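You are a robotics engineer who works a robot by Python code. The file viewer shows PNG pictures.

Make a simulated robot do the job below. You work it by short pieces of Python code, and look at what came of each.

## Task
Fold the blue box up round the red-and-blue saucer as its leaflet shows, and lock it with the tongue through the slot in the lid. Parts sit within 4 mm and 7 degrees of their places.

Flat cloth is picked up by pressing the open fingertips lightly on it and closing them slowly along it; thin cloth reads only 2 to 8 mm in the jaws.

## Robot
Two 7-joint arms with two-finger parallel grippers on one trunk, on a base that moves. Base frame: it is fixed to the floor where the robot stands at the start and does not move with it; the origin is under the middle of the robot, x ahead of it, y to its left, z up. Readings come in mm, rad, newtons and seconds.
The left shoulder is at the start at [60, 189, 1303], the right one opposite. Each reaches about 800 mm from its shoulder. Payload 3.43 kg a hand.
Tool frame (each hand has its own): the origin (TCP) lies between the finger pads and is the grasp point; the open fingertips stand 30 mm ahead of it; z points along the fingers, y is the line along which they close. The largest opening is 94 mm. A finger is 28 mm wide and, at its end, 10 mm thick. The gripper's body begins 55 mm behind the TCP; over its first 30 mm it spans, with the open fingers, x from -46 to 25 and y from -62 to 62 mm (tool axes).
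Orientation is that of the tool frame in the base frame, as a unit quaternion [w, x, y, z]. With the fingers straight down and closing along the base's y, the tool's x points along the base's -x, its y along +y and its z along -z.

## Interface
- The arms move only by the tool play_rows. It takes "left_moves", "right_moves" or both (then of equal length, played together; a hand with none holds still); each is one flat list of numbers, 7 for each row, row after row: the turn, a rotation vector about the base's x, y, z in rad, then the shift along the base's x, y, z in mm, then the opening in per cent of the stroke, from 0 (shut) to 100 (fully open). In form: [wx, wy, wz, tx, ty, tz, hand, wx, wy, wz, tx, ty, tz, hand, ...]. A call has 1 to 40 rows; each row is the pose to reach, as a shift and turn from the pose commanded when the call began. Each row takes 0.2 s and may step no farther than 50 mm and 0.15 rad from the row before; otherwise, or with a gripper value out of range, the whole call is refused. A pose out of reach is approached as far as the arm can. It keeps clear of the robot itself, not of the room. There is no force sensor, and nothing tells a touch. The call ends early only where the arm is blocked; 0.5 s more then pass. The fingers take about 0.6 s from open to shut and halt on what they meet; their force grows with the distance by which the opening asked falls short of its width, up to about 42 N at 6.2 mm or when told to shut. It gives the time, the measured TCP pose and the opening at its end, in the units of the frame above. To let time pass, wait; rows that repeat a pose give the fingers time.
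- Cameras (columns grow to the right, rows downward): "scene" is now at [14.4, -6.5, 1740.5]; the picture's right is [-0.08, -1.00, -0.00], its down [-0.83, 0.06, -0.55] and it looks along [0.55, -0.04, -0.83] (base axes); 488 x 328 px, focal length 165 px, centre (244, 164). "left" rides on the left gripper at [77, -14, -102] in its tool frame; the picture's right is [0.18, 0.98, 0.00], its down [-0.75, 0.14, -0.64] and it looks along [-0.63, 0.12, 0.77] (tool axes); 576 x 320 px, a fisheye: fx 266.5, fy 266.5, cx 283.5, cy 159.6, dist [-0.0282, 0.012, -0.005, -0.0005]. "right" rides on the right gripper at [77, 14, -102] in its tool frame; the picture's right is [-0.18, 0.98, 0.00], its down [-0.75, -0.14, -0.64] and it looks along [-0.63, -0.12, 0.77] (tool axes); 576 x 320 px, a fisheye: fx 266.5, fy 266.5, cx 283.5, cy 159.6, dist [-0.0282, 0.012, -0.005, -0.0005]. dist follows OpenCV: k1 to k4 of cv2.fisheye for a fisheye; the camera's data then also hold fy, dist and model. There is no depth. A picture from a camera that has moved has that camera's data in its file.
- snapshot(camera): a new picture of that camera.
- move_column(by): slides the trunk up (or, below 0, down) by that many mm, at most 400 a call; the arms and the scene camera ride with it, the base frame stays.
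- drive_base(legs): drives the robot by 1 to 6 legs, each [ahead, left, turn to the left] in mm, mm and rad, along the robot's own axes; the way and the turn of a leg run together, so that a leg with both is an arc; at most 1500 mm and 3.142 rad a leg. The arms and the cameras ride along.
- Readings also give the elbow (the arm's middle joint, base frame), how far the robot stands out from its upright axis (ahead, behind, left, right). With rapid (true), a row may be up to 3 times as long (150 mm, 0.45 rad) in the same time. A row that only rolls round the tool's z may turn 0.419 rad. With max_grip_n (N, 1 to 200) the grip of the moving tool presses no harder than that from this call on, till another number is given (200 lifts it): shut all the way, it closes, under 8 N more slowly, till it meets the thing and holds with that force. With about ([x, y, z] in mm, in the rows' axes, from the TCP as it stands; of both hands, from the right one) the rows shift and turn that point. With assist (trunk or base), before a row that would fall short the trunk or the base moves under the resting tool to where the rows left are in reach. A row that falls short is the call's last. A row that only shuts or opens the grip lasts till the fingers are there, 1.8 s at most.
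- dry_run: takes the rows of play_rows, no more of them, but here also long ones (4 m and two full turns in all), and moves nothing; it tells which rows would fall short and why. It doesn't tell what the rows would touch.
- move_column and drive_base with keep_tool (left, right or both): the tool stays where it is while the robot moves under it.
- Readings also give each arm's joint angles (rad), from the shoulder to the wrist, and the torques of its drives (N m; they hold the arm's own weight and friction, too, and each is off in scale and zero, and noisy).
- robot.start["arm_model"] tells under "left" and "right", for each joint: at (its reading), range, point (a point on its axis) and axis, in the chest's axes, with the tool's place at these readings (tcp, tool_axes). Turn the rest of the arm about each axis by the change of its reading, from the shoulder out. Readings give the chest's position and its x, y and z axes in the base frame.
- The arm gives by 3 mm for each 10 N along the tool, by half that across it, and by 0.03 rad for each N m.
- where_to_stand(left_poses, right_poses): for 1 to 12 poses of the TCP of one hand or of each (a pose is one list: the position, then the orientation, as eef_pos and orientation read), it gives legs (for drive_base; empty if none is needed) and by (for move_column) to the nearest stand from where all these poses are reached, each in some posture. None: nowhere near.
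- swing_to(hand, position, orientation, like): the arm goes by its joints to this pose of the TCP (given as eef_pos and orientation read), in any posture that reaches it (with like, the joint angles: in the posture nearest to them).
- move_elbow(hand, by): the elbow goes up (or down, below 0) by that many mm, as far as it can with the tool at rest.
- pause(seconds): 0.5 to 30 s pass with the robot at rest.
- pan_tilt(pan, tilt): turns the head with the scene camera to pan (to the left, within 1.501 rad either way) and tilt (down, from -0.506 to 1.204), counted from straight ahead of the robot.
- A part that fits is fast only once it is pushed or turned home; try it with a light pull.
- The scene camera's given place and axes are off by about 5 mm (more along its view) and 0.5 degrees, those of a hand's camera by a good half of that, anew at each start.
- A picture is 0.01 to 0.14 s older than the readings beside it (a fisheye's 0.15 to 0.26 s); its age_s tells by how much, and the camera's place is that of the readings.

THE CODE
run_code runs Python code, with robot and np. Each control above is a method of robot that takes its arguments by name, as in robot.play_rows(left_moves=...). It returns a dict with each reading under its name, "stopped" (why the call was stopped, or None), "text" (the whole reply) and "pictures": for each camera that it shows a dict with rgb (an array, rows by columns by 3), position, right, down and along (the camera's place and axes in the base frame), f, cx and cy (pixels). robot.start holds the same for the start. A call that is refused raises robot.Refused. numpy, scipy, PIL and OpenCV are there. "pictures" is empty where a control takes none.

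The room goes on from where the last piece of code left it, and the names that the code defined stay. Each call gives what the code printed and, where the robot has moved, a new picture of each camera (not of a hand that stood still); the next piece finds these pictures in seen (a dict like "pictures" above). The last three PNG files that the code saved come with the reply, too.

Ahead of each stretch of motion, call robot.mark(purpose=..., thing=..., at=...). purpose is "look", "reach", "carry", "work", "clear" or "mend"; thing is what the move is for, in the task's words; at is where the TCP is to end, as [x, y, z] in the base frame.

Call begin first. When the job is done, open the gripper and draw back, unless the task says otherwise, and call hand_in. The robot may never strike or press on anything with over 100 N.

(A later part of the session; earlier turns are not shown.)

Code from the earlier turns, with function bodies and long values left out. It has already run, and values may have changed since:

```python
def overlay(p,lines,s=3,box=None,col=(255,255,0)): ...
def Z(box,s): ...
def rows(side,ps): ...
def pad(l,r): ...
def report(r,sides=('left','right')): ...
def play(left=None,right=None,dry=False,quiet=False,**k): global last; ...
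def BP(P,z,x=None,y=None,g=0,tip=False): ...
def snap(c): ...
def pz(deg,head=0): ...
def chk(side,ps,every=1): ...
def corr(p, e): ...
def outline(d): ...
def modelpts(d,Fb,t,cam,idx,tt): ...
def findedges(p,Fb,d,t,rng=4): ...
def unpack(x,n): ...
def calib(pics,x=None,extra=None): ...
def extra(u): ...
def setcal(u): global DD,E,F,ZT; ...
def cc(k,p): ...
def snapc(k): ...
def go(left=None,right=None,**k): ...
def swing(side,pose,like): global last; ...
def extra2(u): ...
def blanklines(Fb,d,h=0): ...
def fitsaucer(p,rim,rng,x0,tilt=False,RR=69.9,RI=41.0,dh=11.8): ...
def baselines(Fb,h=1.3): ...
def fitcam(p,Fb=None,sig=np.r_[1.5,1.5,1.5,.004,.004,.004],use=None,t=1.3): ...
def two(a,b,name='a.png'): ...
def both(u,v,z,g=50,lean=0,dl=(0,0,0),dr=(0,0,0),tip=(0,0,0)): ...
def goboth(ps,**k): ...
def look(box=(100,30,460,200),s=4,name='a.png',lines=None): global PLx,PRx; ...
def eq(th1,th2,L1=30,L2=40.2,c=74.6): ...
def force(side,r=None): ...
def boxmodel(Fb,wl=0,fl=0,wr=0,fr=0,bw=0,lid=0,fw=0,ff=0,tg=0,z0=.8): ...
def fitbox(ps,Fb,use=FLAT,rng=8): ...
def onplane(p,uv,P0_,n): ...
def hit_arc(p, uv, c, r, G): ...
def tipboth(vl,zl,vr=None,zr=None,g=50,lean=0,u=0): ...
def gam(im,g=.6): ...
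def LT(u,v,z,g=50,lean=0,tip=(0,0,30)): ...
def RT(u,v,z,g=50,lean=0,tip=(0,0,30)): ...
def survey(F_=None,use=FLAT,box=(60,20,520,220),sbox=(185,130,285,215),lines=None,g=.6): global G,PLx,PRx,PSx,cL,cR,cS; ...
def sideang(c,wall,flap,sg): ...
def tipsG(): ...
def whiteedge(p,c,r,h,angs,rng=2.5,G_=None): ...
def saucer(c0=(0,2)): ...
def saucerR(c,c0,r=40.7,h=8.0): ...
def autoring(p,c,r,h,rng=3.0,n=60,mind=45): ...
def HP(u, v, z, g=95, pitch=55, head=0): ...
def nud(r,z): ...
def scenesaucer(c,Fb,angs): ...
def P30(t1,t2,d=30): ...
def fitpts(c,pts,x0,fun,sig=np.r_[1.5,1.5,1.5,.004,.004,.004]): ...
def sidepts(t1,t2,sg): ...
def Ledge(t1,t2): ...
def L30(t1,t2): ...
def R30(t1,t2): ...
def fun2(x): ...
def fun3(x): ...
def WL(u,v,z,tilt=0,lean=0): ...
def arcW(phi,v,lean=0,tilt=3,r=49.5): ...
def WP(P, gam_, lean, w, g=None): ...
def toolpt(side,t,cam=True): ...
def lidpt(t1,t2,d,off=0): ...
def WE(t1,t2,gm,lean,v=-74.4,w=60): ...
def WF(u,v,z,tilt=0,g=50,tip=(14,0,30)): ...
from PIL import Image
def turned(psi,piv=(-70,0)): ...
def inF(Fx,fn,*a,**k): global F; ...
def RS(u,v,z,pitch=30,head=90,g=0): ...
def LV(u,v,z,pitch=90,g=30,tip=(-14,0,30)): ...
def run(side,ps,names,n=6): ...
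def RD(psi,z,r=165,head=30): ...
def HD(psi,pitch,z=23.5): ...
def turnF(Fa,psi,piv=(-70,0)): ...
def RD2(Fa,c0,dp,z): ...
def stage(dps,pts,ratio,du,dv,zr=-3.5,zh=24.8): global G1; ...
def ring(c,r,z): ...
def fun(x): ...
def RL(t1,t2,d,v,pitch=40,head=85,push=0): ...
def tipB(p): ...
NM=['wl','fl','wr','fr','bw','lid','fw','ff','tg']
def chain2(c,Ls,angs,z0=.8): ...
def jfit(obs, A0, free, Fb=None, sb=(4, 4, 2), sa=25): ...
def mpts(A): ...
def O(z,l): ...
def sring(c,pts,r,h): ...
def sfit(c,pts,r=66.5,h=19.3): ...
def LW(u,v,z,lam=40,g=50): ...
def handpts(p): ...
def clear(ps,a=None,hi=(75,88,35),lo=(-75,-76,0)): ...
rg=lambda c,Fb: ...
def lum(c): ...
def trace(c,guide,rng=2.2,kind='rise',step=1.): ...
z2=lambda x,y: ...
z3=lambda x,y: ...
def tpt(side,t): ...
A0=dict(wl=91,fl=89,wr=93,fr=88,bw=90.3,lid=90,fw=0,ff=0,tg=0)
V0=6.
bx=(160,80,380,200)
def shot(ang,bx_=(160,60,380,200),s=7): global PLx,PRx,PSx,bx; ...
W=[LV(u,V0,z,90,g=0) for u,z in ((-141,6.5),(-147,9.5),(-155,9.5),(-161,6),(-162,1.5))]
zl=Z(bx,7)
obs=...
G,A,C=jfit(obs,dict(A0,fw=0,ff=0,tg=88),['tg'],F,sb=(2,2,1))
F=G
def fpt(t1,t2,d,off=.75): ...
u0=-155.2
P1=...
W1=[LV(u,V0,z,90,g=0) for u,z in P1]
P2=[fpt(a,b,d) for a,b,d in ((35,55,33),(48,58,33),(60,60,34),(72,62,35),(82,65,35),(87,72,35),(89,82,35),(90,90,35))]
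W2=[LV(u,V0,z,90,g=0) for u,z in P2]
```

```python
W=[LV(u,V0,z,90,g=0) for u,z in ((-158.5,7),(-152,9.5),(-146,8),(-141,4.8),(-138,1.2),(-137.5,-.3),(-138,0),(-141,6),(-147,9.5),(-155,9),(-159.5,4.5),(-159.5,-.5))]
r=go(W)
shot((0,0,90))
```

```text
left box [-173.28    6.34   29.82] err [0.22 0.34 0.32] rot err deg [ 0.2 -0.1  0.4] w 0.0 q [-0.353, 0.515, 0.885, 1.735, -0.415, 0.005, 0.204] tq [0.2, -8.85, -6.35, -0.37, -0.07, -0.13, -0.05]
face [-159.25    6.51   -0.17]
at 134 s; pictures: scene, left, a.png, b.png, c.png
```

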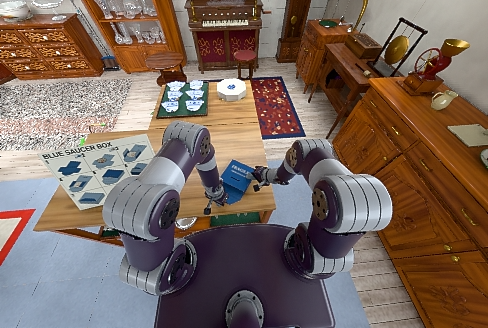

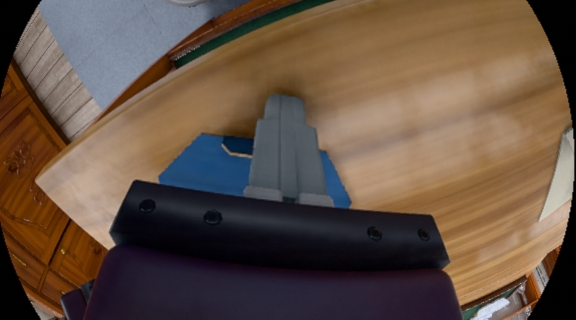

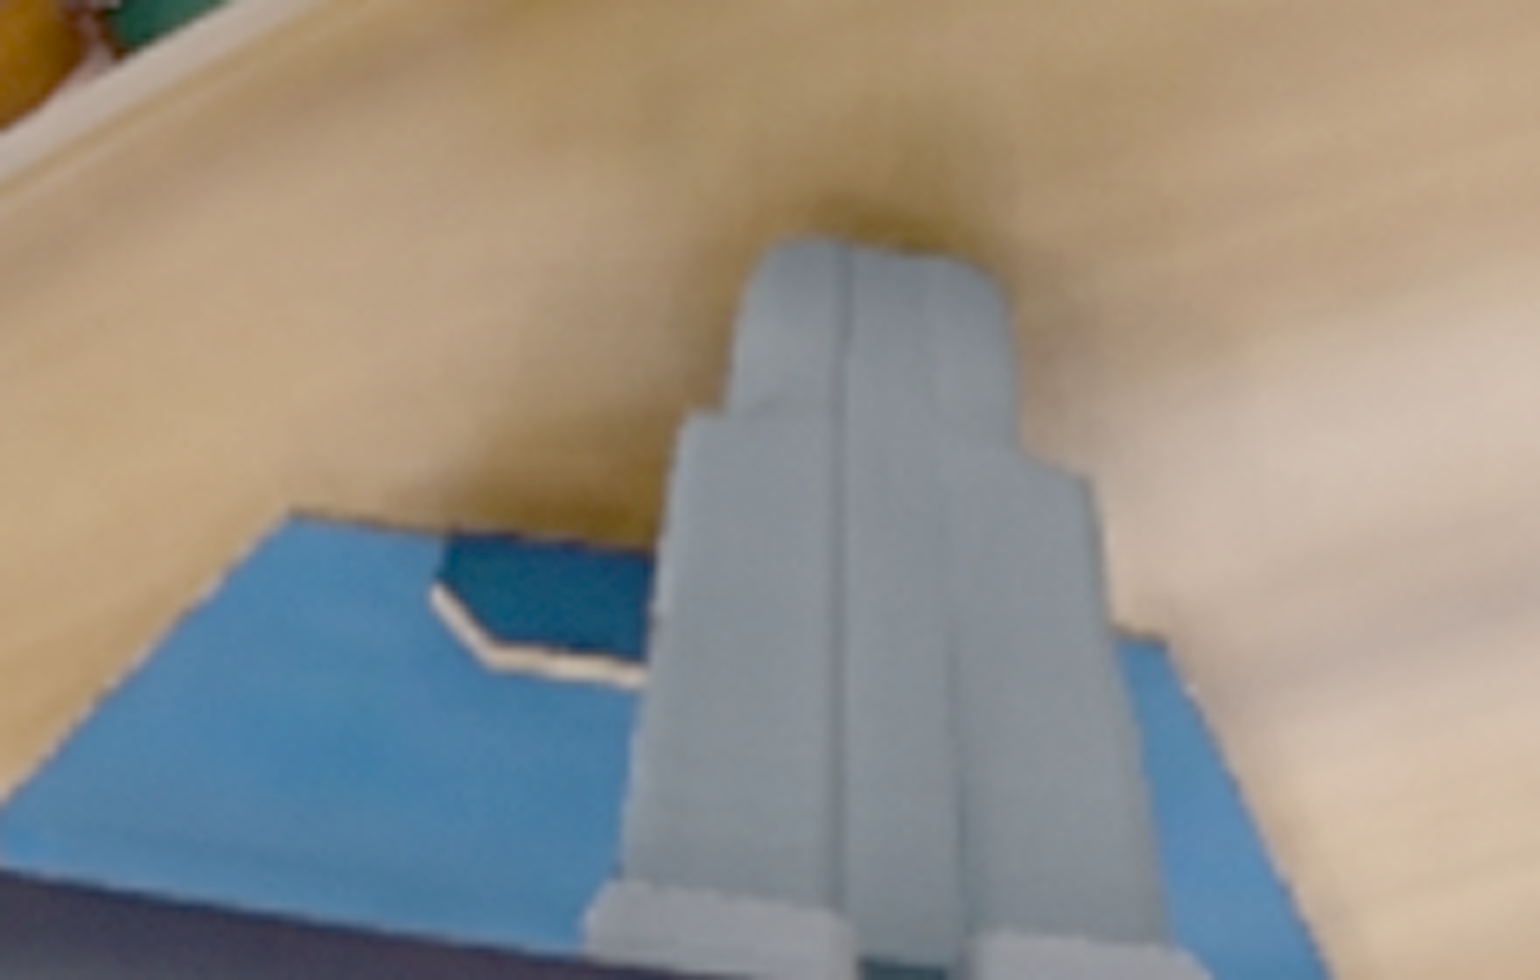

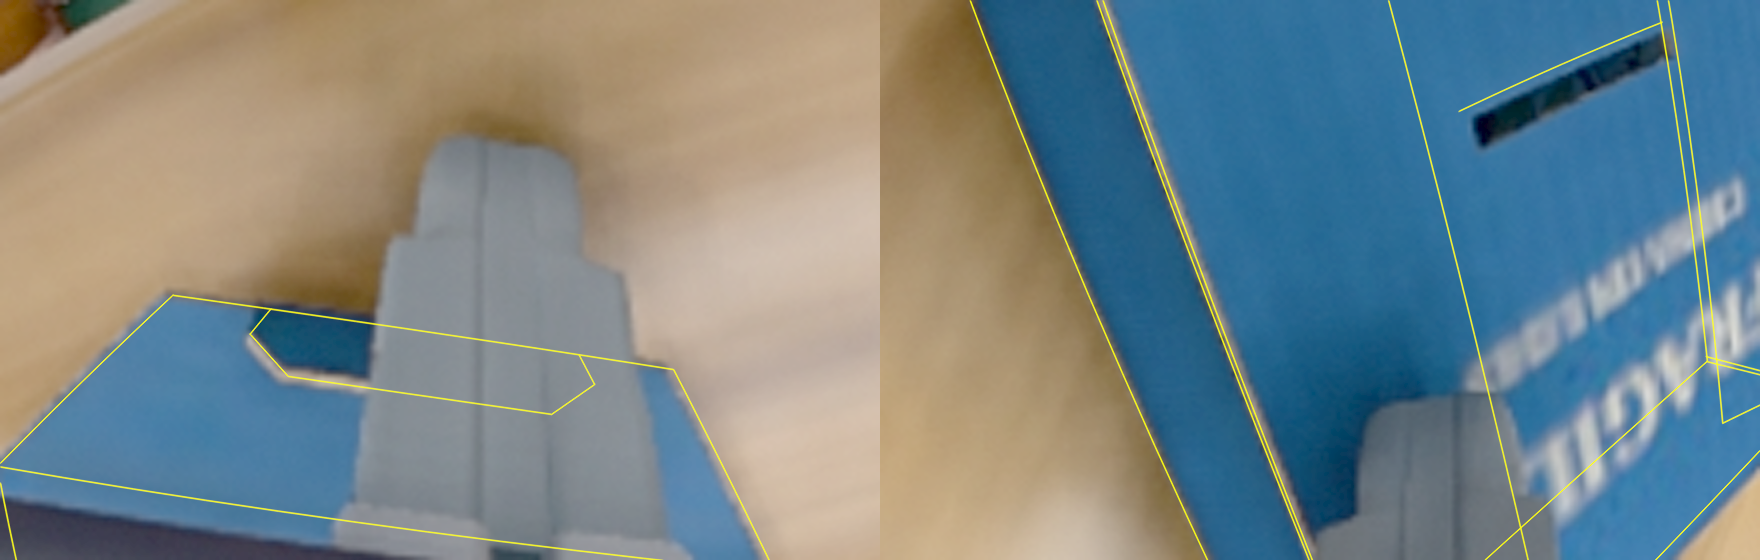

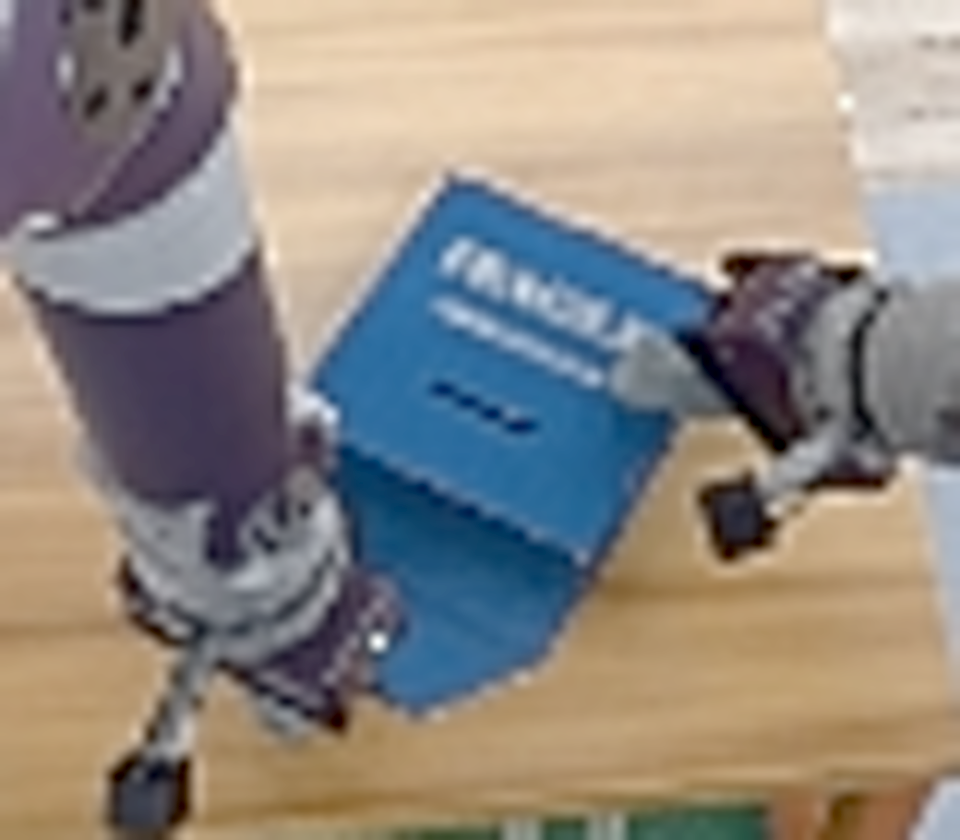

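```python
zl=Z(bx,7)
obs={'L':O(zl,[(('r_fe','r_fw1'),(3,805)),('r_fe',(291,511)),('l_fe',(1166,641)),('r_t1',(490,655)),(('r_t1','l_t1'),(640,676)),(('r_fe','l_fe'),(430,530)),(('l_fe','l_fw1'),(1327,975))])}
G,A,C=jfit(obs,dict(A0,fw=0,ff=0,tg=90),['tg'],F,sb=(1,1.5,.5));cL=C['L'];print('face',toolpt('left',(-14,0,30)))
F=G;TG=A['tg']
u0=-155.2
P1=[(u0-1.2,-1.8),(u0+1.2,-1.6),(u0+2.3,1.5),(u0+3.2,7),(u0+4.8,13.5),(u0+7.6,21)]
W1=[LV(u,V0,z,90,g=0) for u,z in P1]
robot.mark(purpose='work',thing='front wall and front flap of the blue box',at=[float(x) for x in LV(-40,V0,36)[0]])
r=go(W1)
shot((4,25,TG))
```

```text
shift [ 0.08 -0.59  0.05] +- [0.84 1.18 0.31] {'tg': (90.5, 2.0)} rms 0.63 max 1.4 9
face (array([-159.32,    7.24,   -0.17]), array([-159.46,    7.66,    0.44]))
left box [-161.91    5.75   50.52] err [-0.31 -0.25 -0.48] rot err deg [0.2 0.1 0.2] w 0.0 q [-0.363, 0.6, 0.627, 1.908, -0.398, 0.005, 0.195] tq [0.74, -10.67, -7.11, -0.16, -0.03, -0.14, -0.06]
face [-147.97    5.92   20.49]
at 136 s; pictures: scene, left, a.png, b.png, c.png
```

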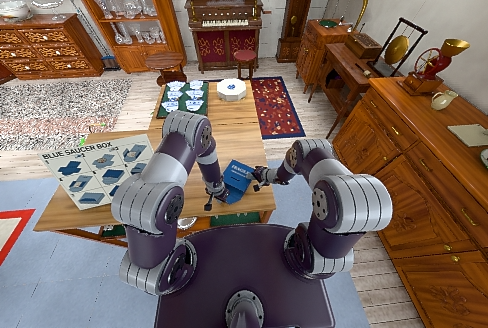

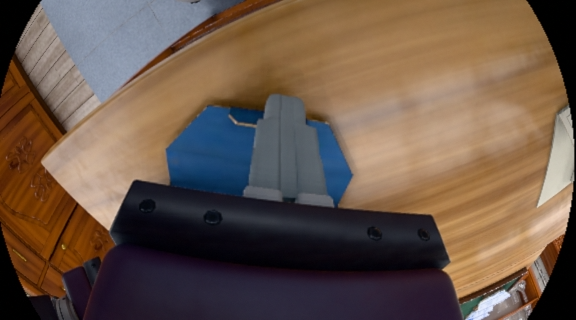

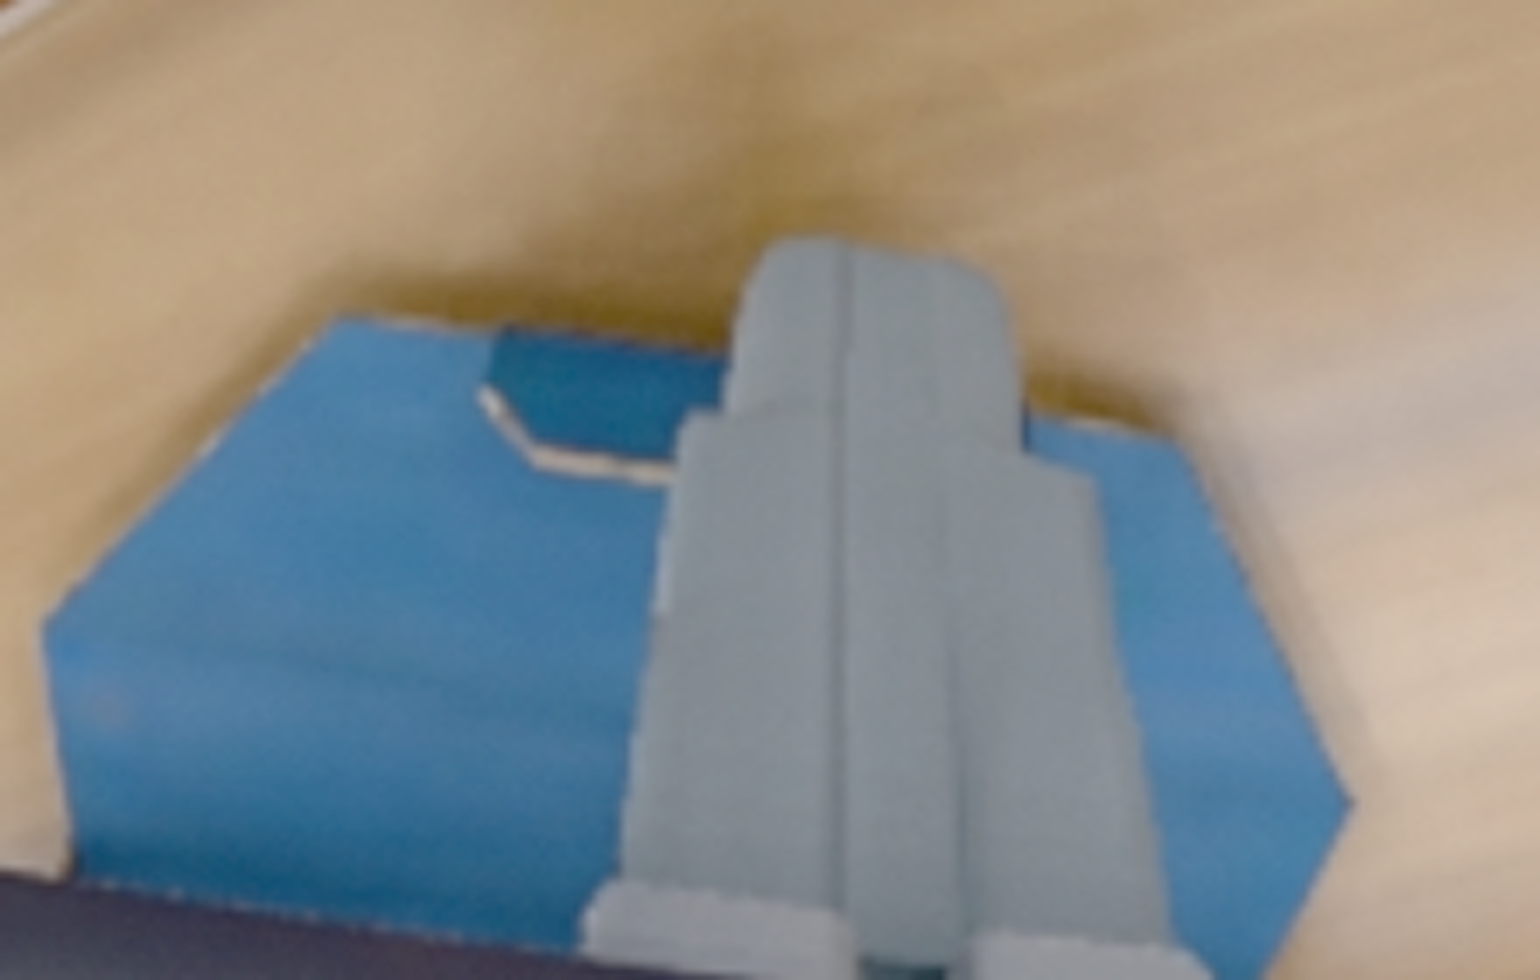

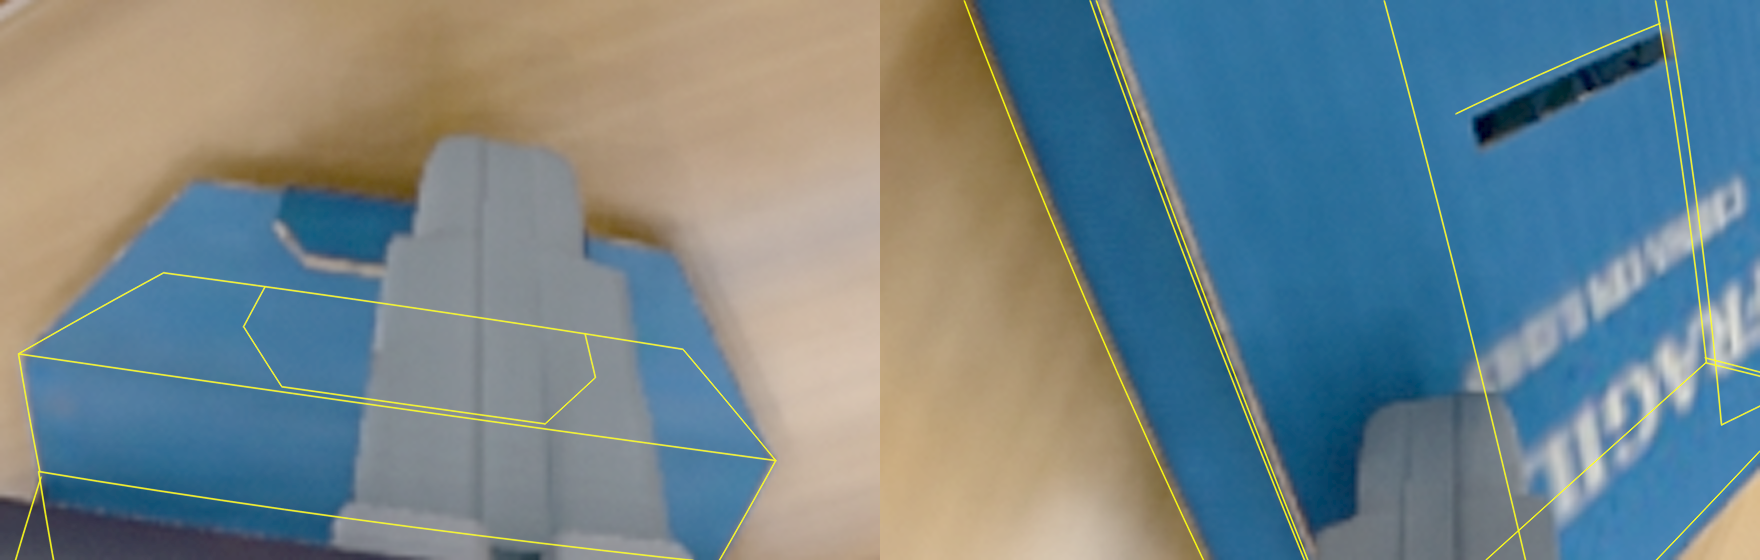

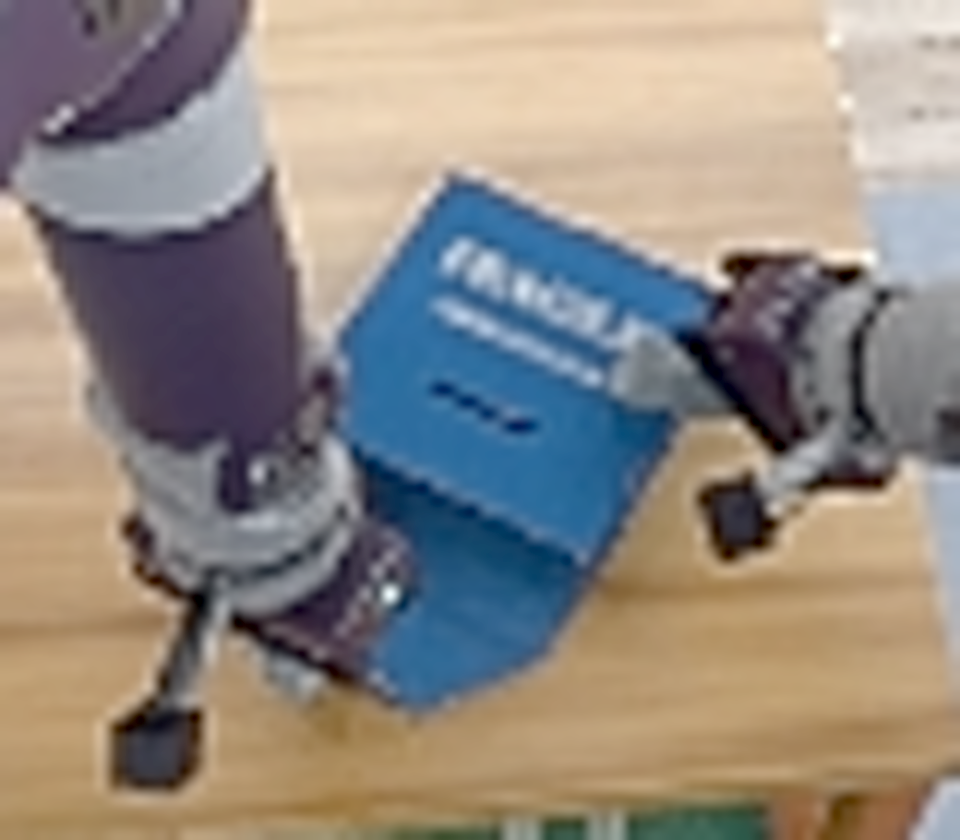

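```python
zl=Z(bx,7)
obs={'L':O(zl,[('r_fw1',(44,627)),('r_fe',(336,317)),('l_fe',(1180,441)),('r_t1',(538,458)),(('r_t1','l_t1'),(670,475)),(('r_fe','l_fe'),(480,332)),('r_fw0',(74,852)),('l_fw1',(1353,802)),(('l_fw0','l_fw1'),(1272,975))])}
G,A,C=jfit(obs,dict(A0,fw=2,ff=3,tg=90),['fw','ff','tg'],F,sb=(1.5,1.5,.5));cL=C['L'];print('face',toolpt('left',(-14,0,30)),'root',np.round(mpts(A)['r_t0'],1),'tip',np.round(mpts(A)['r_t1'],1))
F=G
W=[LV(u,V0,z,90,g=0) for u,z in ((-153,23),(-159.5,18),(-160,7),(-158.5,-.8))]
robot.mark(purpose='mend',thing='front flap of the blue box',at=[float(x) for x in W[-1][0]])
r=go(W)
shot((A['fw'],A['ff'],A['tg']))
```

```text
shift [0.71 0.6  0.32] +- [1.29 1.15 0.27] {'fw': (-1.3, 1.8), 'ff': (4.3, 2.2), 'tg': (97.3, 2.9)} rms 0.57 max 1.8 2
face (array([-148.64,    6.15,   20.49]), array([-149.66,    5.67,   19.06])) root [-154.4  -25.     2.4] tip [-151.8  -19.    17.1]
left box [-171.96    7.44   29.82] err [0.54 1.44 0.62] rot err deg [ 0.3 -0.  -0.1] w 0.0 q [-0.358, 0.52, 0.878, 1.735, -0.408, 0.007, 0.201] tq [-0.11, -8.93, -6.81, -0.1, -0.11, -0.06, -0.01]
face [-157.96    7.55   -0.18]
at 137 s; pictures: scene, left, a.png, b.png, c.png
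```

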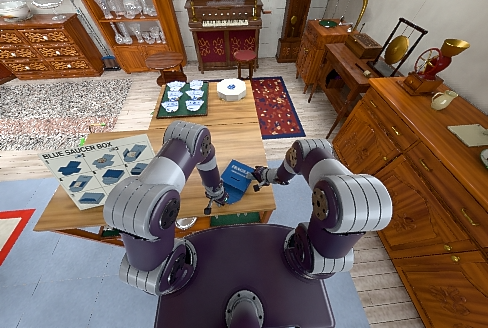

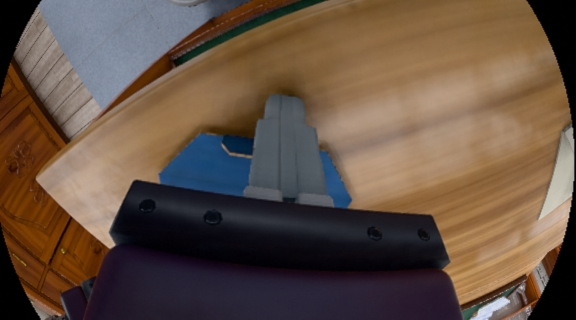

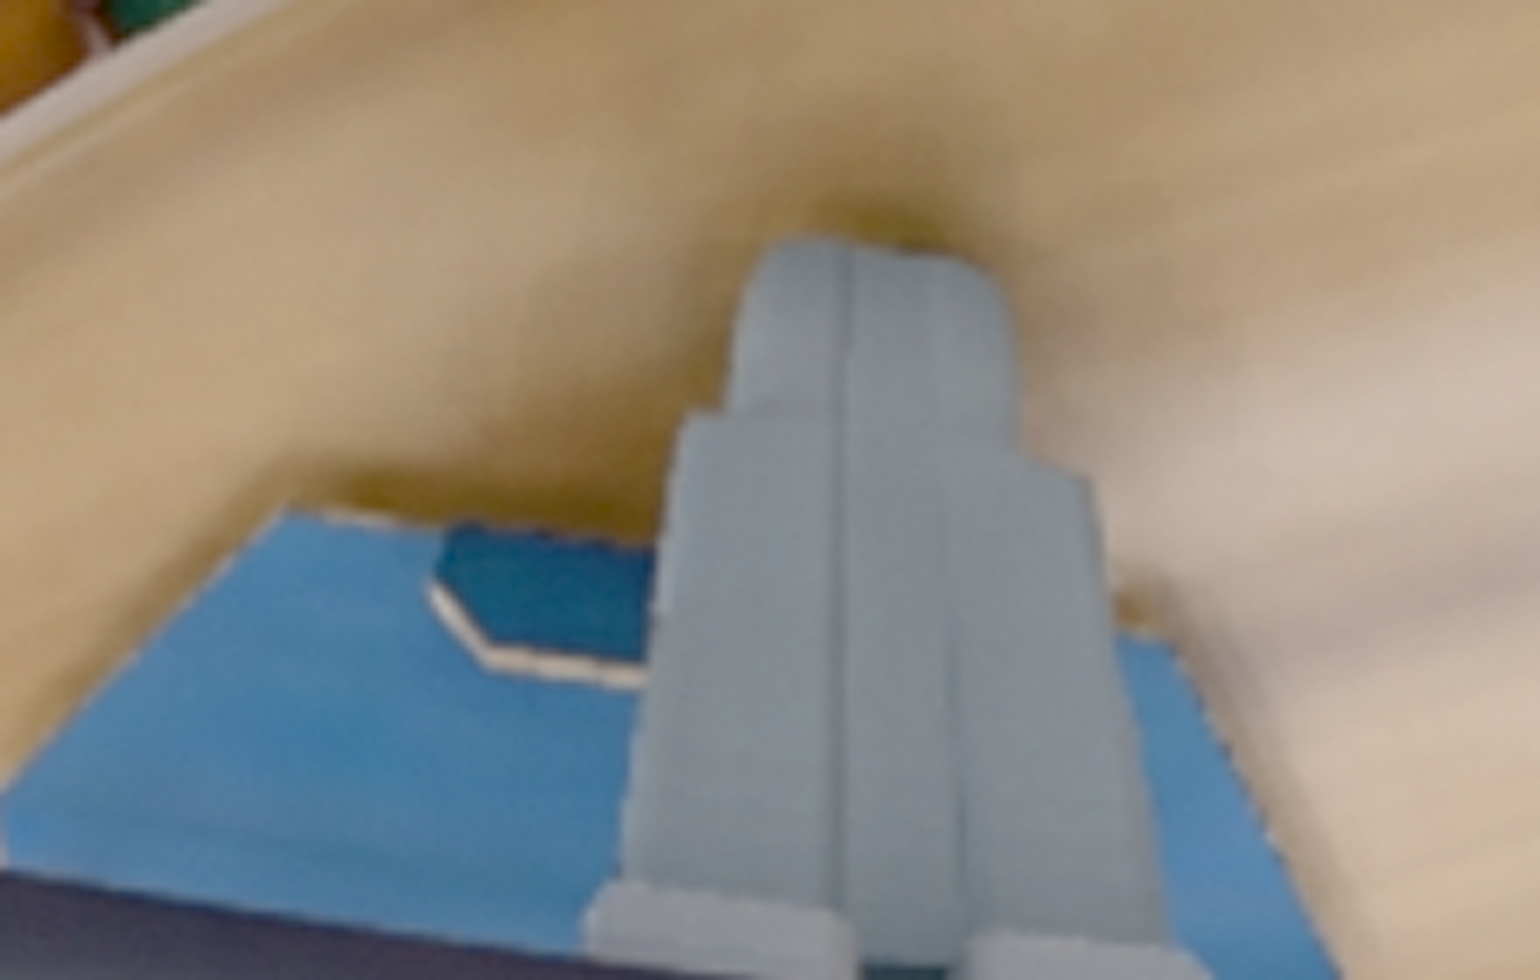

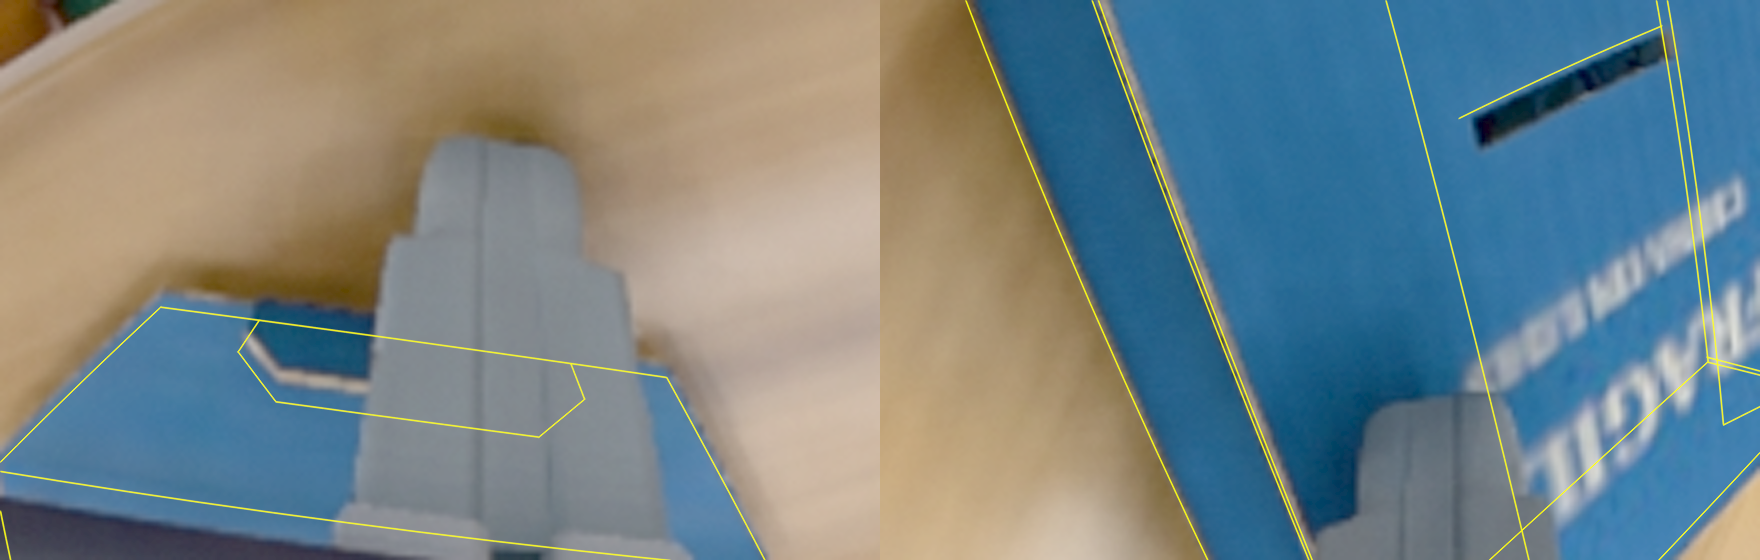

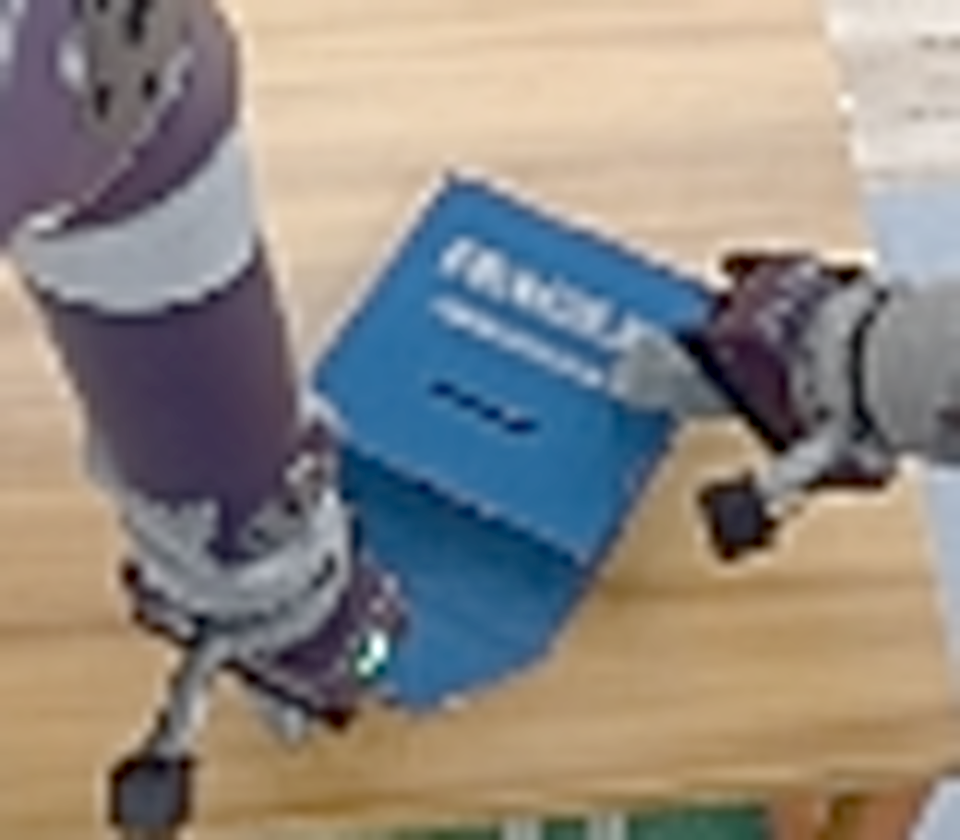

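```python
u0=-155.6
P1=[(u0-.3,-1.3),(u0+1.6,-1.2),(u0+2.7,1.5),(u0+3.8,5.5),(u0+5.6,11),(u0+8.3,17)]
W1=[LV(u,V0,z,90,g=0) for u,z in P1]
robot.mark(purpose='work',thing='front wall and front flap of the blue box',at=[float(x) for x in LV(-40,V0,36)[0]])
r=go(W1)
shot((2,24,91))
```

```text
left box [-165.37    6.15   46.72] err [-4.07  0.15 -0.28] rot err deg [0.3 0.5 0.1] w 0.0 q [-0.367, 0.609, 0.639, 1.892, -0.391, 0.01, 0.194] tq [0.18, -11.76, -10.11, -3.76, -0.05, -1.7, -0.03]
face [-151.64    6.31   16.59]
at 139 s; pictures: scene, left, a.png, b.png, c.png
```

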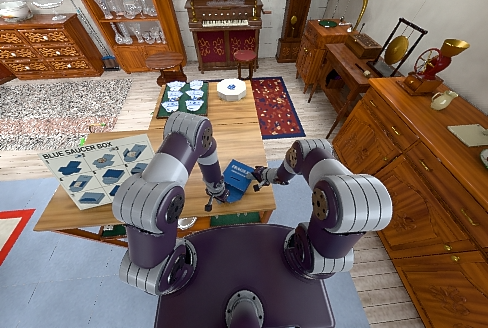

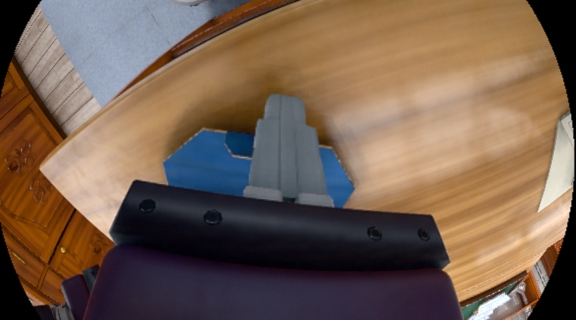

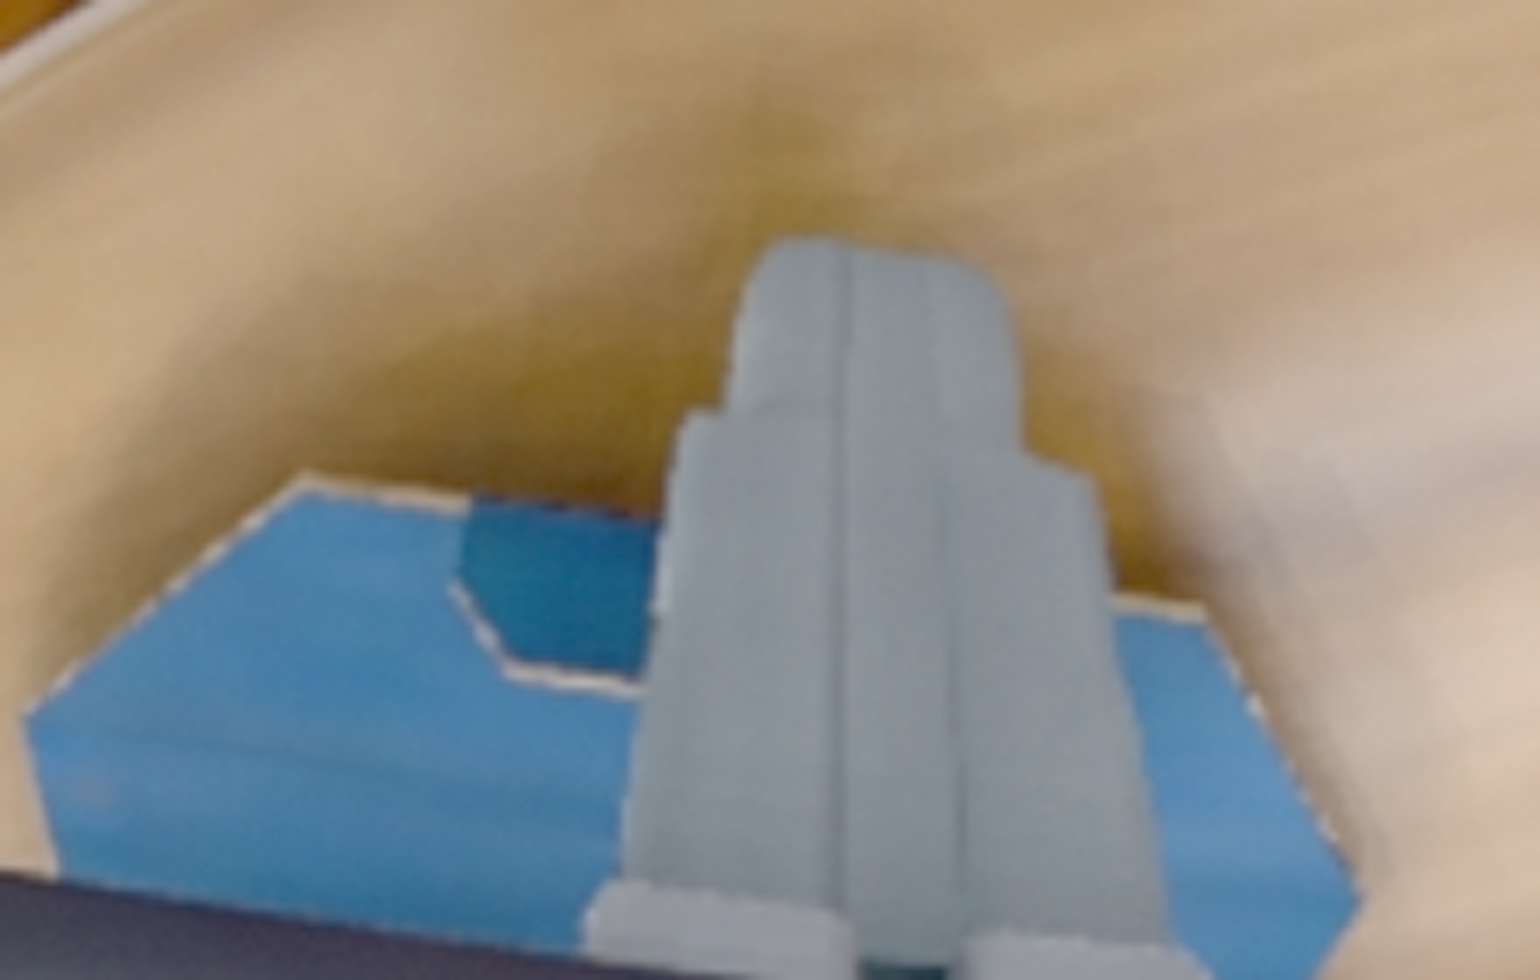

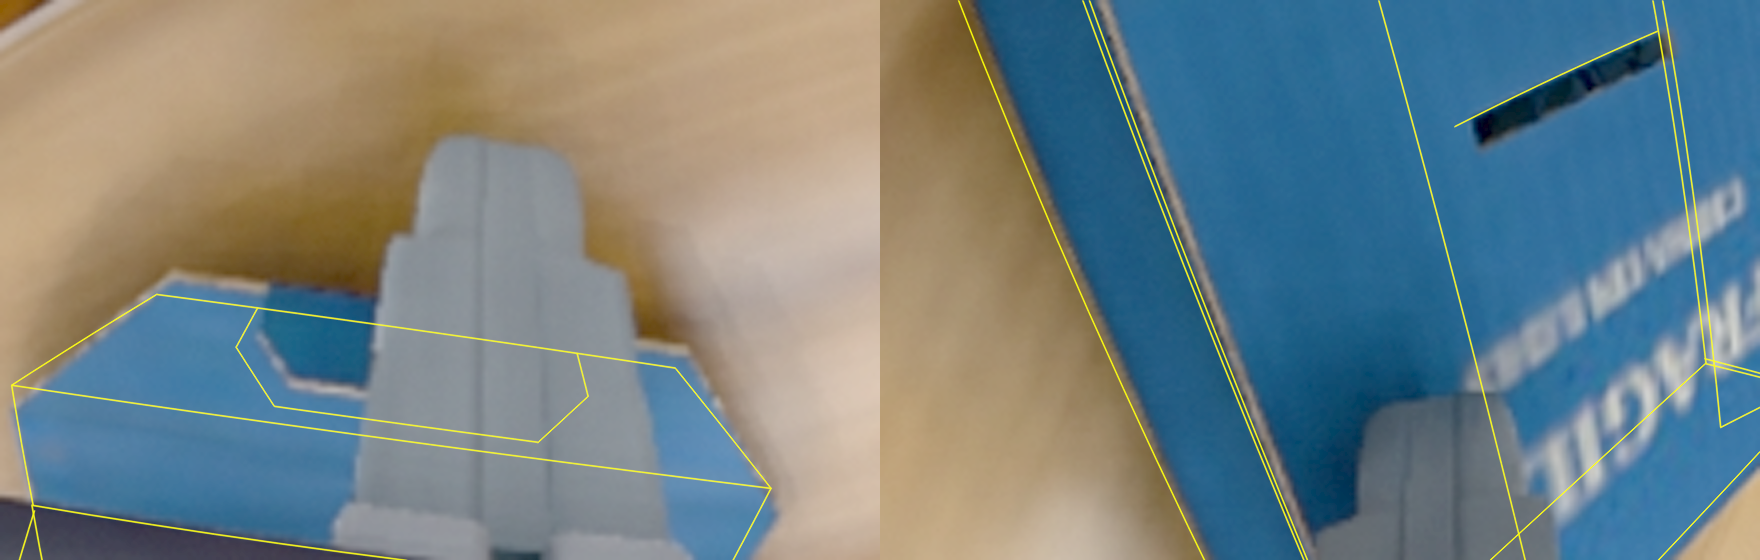

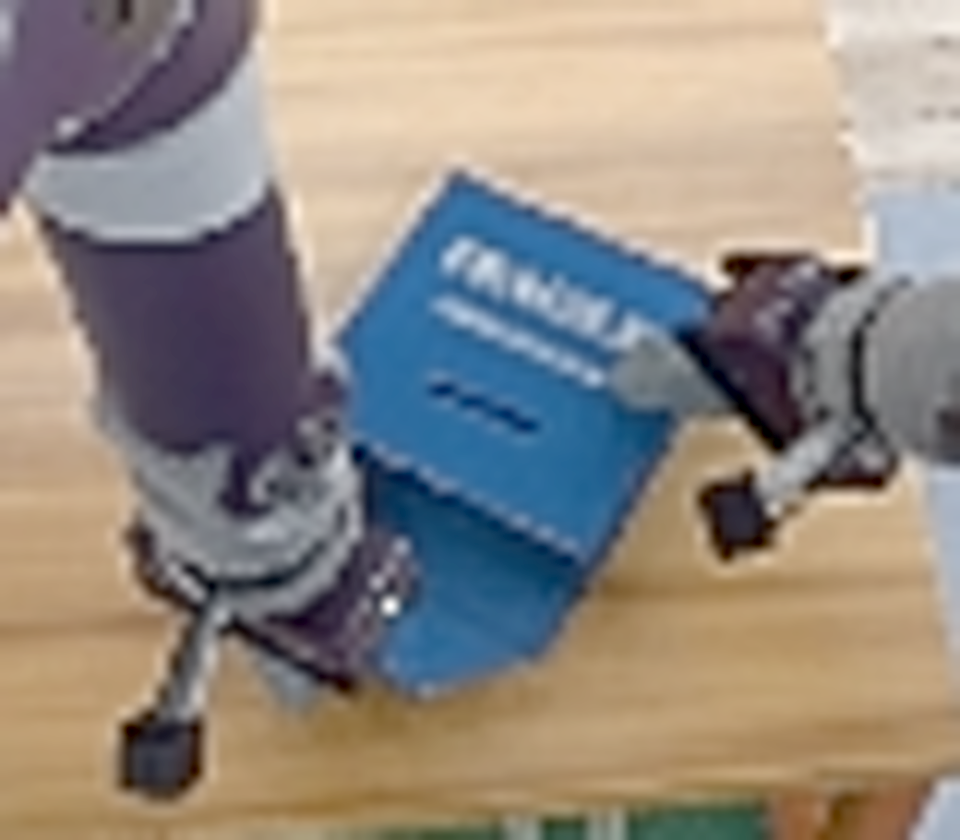

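```python
zl=Z(bx,7)
obs={'L':O(zl,[('r_fw1',(22,714)),('r_fe',(303,479)),('l_fe',(1203,611)),('r_t1',(508,668)),(('r_t1','l_t1'),(640,688)),(('r_fe','l_fe'),(460,504)),(('r_fw0','r_fw1'),(57,868)),('l_fw1',(1363,899)),(('l_fw0','l_fw1'),(1312,975))])}
G,A,C=jfit(obs,dict(A0,fw=8,ff=10,tg=90),['fw','ff','tg'],F,sb=(1.5,1.5,.5));cL=C['L'];print('face',toolpt('left',(-14,0,30)),'root',np.round(mpts(A)['r_t0'],1),'tip',np.round(mpts(A)['r_t1'],1))
```

```text
shift [ 0.52  0.68 -0.27] +- [1.13 1.16 0.27] {'fw': (9.2, 2.2), 'ff': (5.6, 2.4), 'tg': (98.5, 3.8)} rms 0.32 max 0.7 10
face (array([-152.19,    4.9 ,   16.59]), array([-152.69,    4.47,   15.94])) root [-152.5  -25.    17.9] tip [-146.6  -19.    31.7]
at 139 s; pictures: none, as the robot has not moved
```

```python
P1=[(u0+s,z) for s,z in ((10,21.5),(13,26),(17.3,30),(22.5,33),(29,35),(36,37))]
W1=[LV(u,V0,z,90,g=0) for u,z in P1]
r=go(W1)
shot((10,62,91),(140,60,400,210),6)
```

```text
left box [-134.24    6.65   67.82] err [-0.64  0.65  0.82] rot err deg [ 0.4  0.  -0.1] w 0.0 q [-0.386, 0.894, 0.028, 2.185, -0.202, 0.035, 0.023] tq [0.41, -11.76, -7.39, -1.1, -0.04, -0.68, -0.08]
face [-120.26    6.81   37.81]
at 141 s; pictures: scene, left, a.png, c.png
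```

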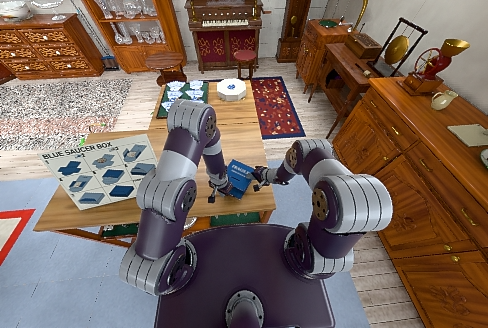

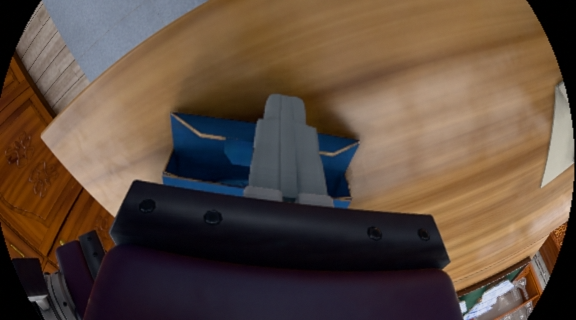

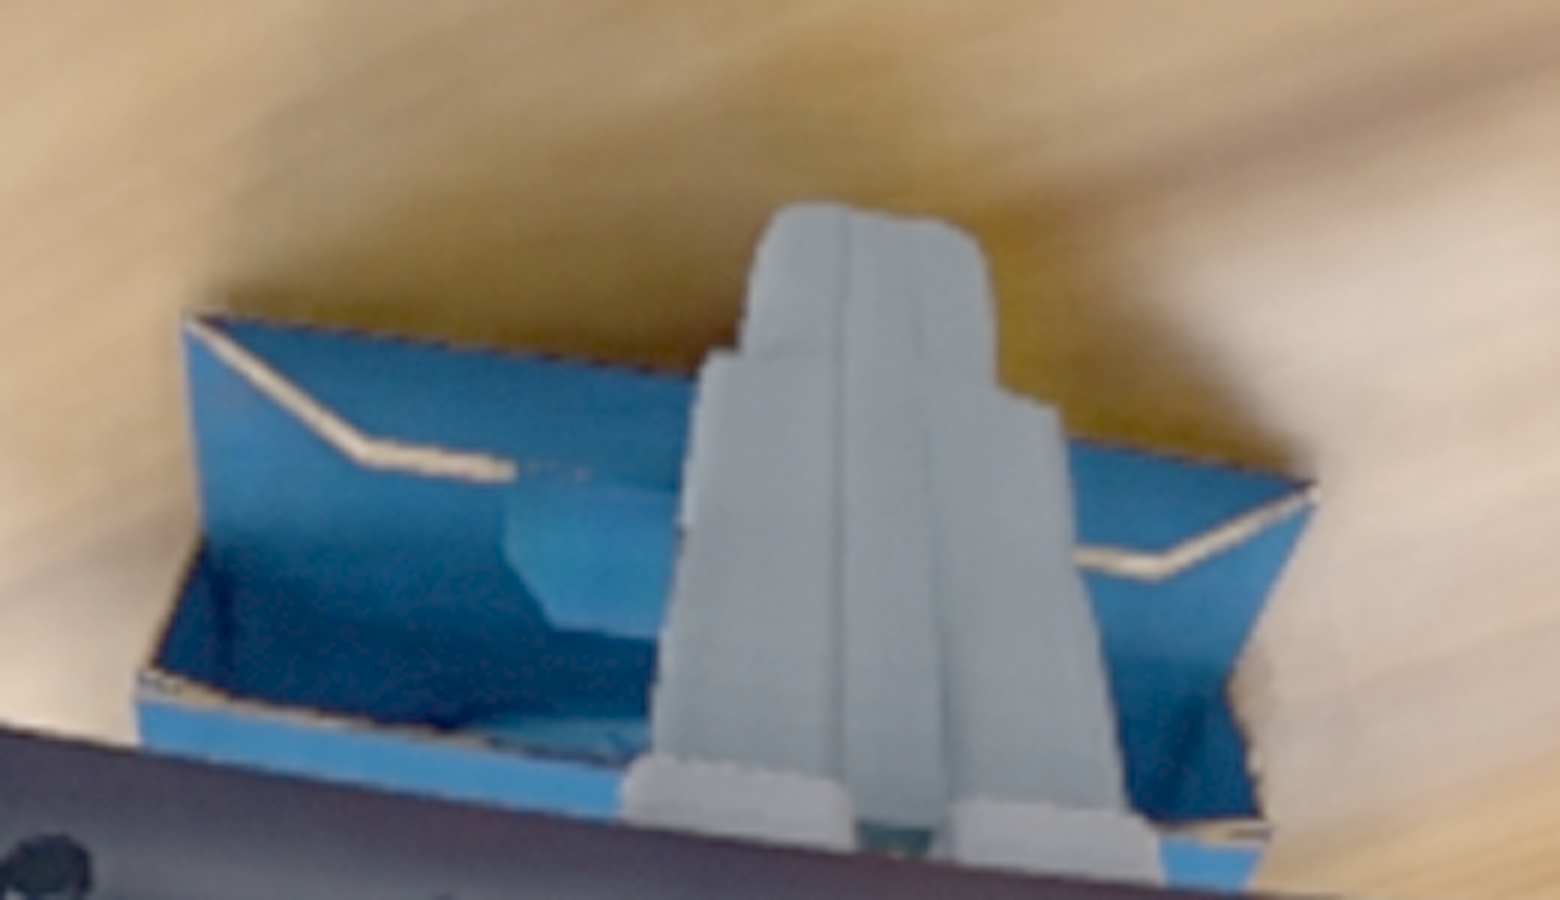

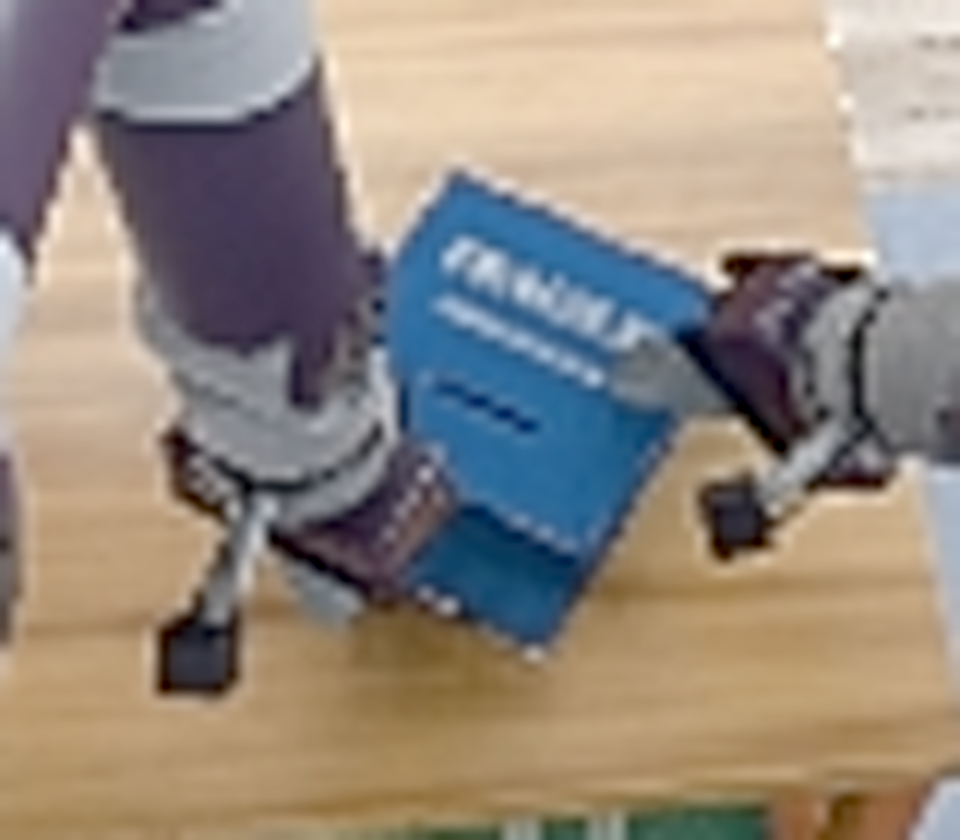

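```python
zl=Z(bx,6)
obs={'L':O(zl,[('r_fw1',(187,317)),('r_fe',(362,452)),('l_fe',(1160,568)),('r_t1',(556,626)),(('r_t1','l_t1'),(655,638)),(('r_fe','l_fe'),(505,470)),('r_fw0',(203,535)),('l_fw1',(1319,490)),('l_fw0',(1228,686)),('r_wn',(150,672)),('l_wn',(1263,820)),(('r_lid','l_lid'),(400,729)),('r_lid',(137,692)),('l_lid',(1272,836))])}
G,A,C=jfit(obs,dict(A0,fw=3,ff=72,tg=90),['fw','ff','tg','wl','wr','bw','lid'],F,sb=(1.5,1.5,.5));cL=C['L'];print('face',toolpt('left',(-14,0,30)),'root',np.round(mpts(A)['r_t0'],1),'tip',np.round(mpts(A)['r_t1'],1),'lid',np.round(mpts(A)['r_lid'],1))
Image.fromarray(gam(overlay(cL,boxmodel(G,*[A[k] for k in NM]),6,bx),.55)).save('a.png')
```

```text
shift [ 3.36  0.6  -0.48] +- [1.75 1.11 0.28] {'fw': (4.1, 1.7), 'ff': (66.4, 2.2), 'tg': (88.5, 4.2), 'wl': (91.6, 1.5), 'wr': (92.9, 1.4), 'bw': (94.4, 2.2), 'lid': (86.1, 2.6)} rms 1.36 max 5.1 15
face (array([-123.67,    5.19,   37.81]), array([-124.95,    4.75,   37.57])) root [-124.6  -25.    45.5] tip [-110.6  -19.    50.9] lid [-72.7 -74.7  32.5]
at 141 s; pictures: a.png
```

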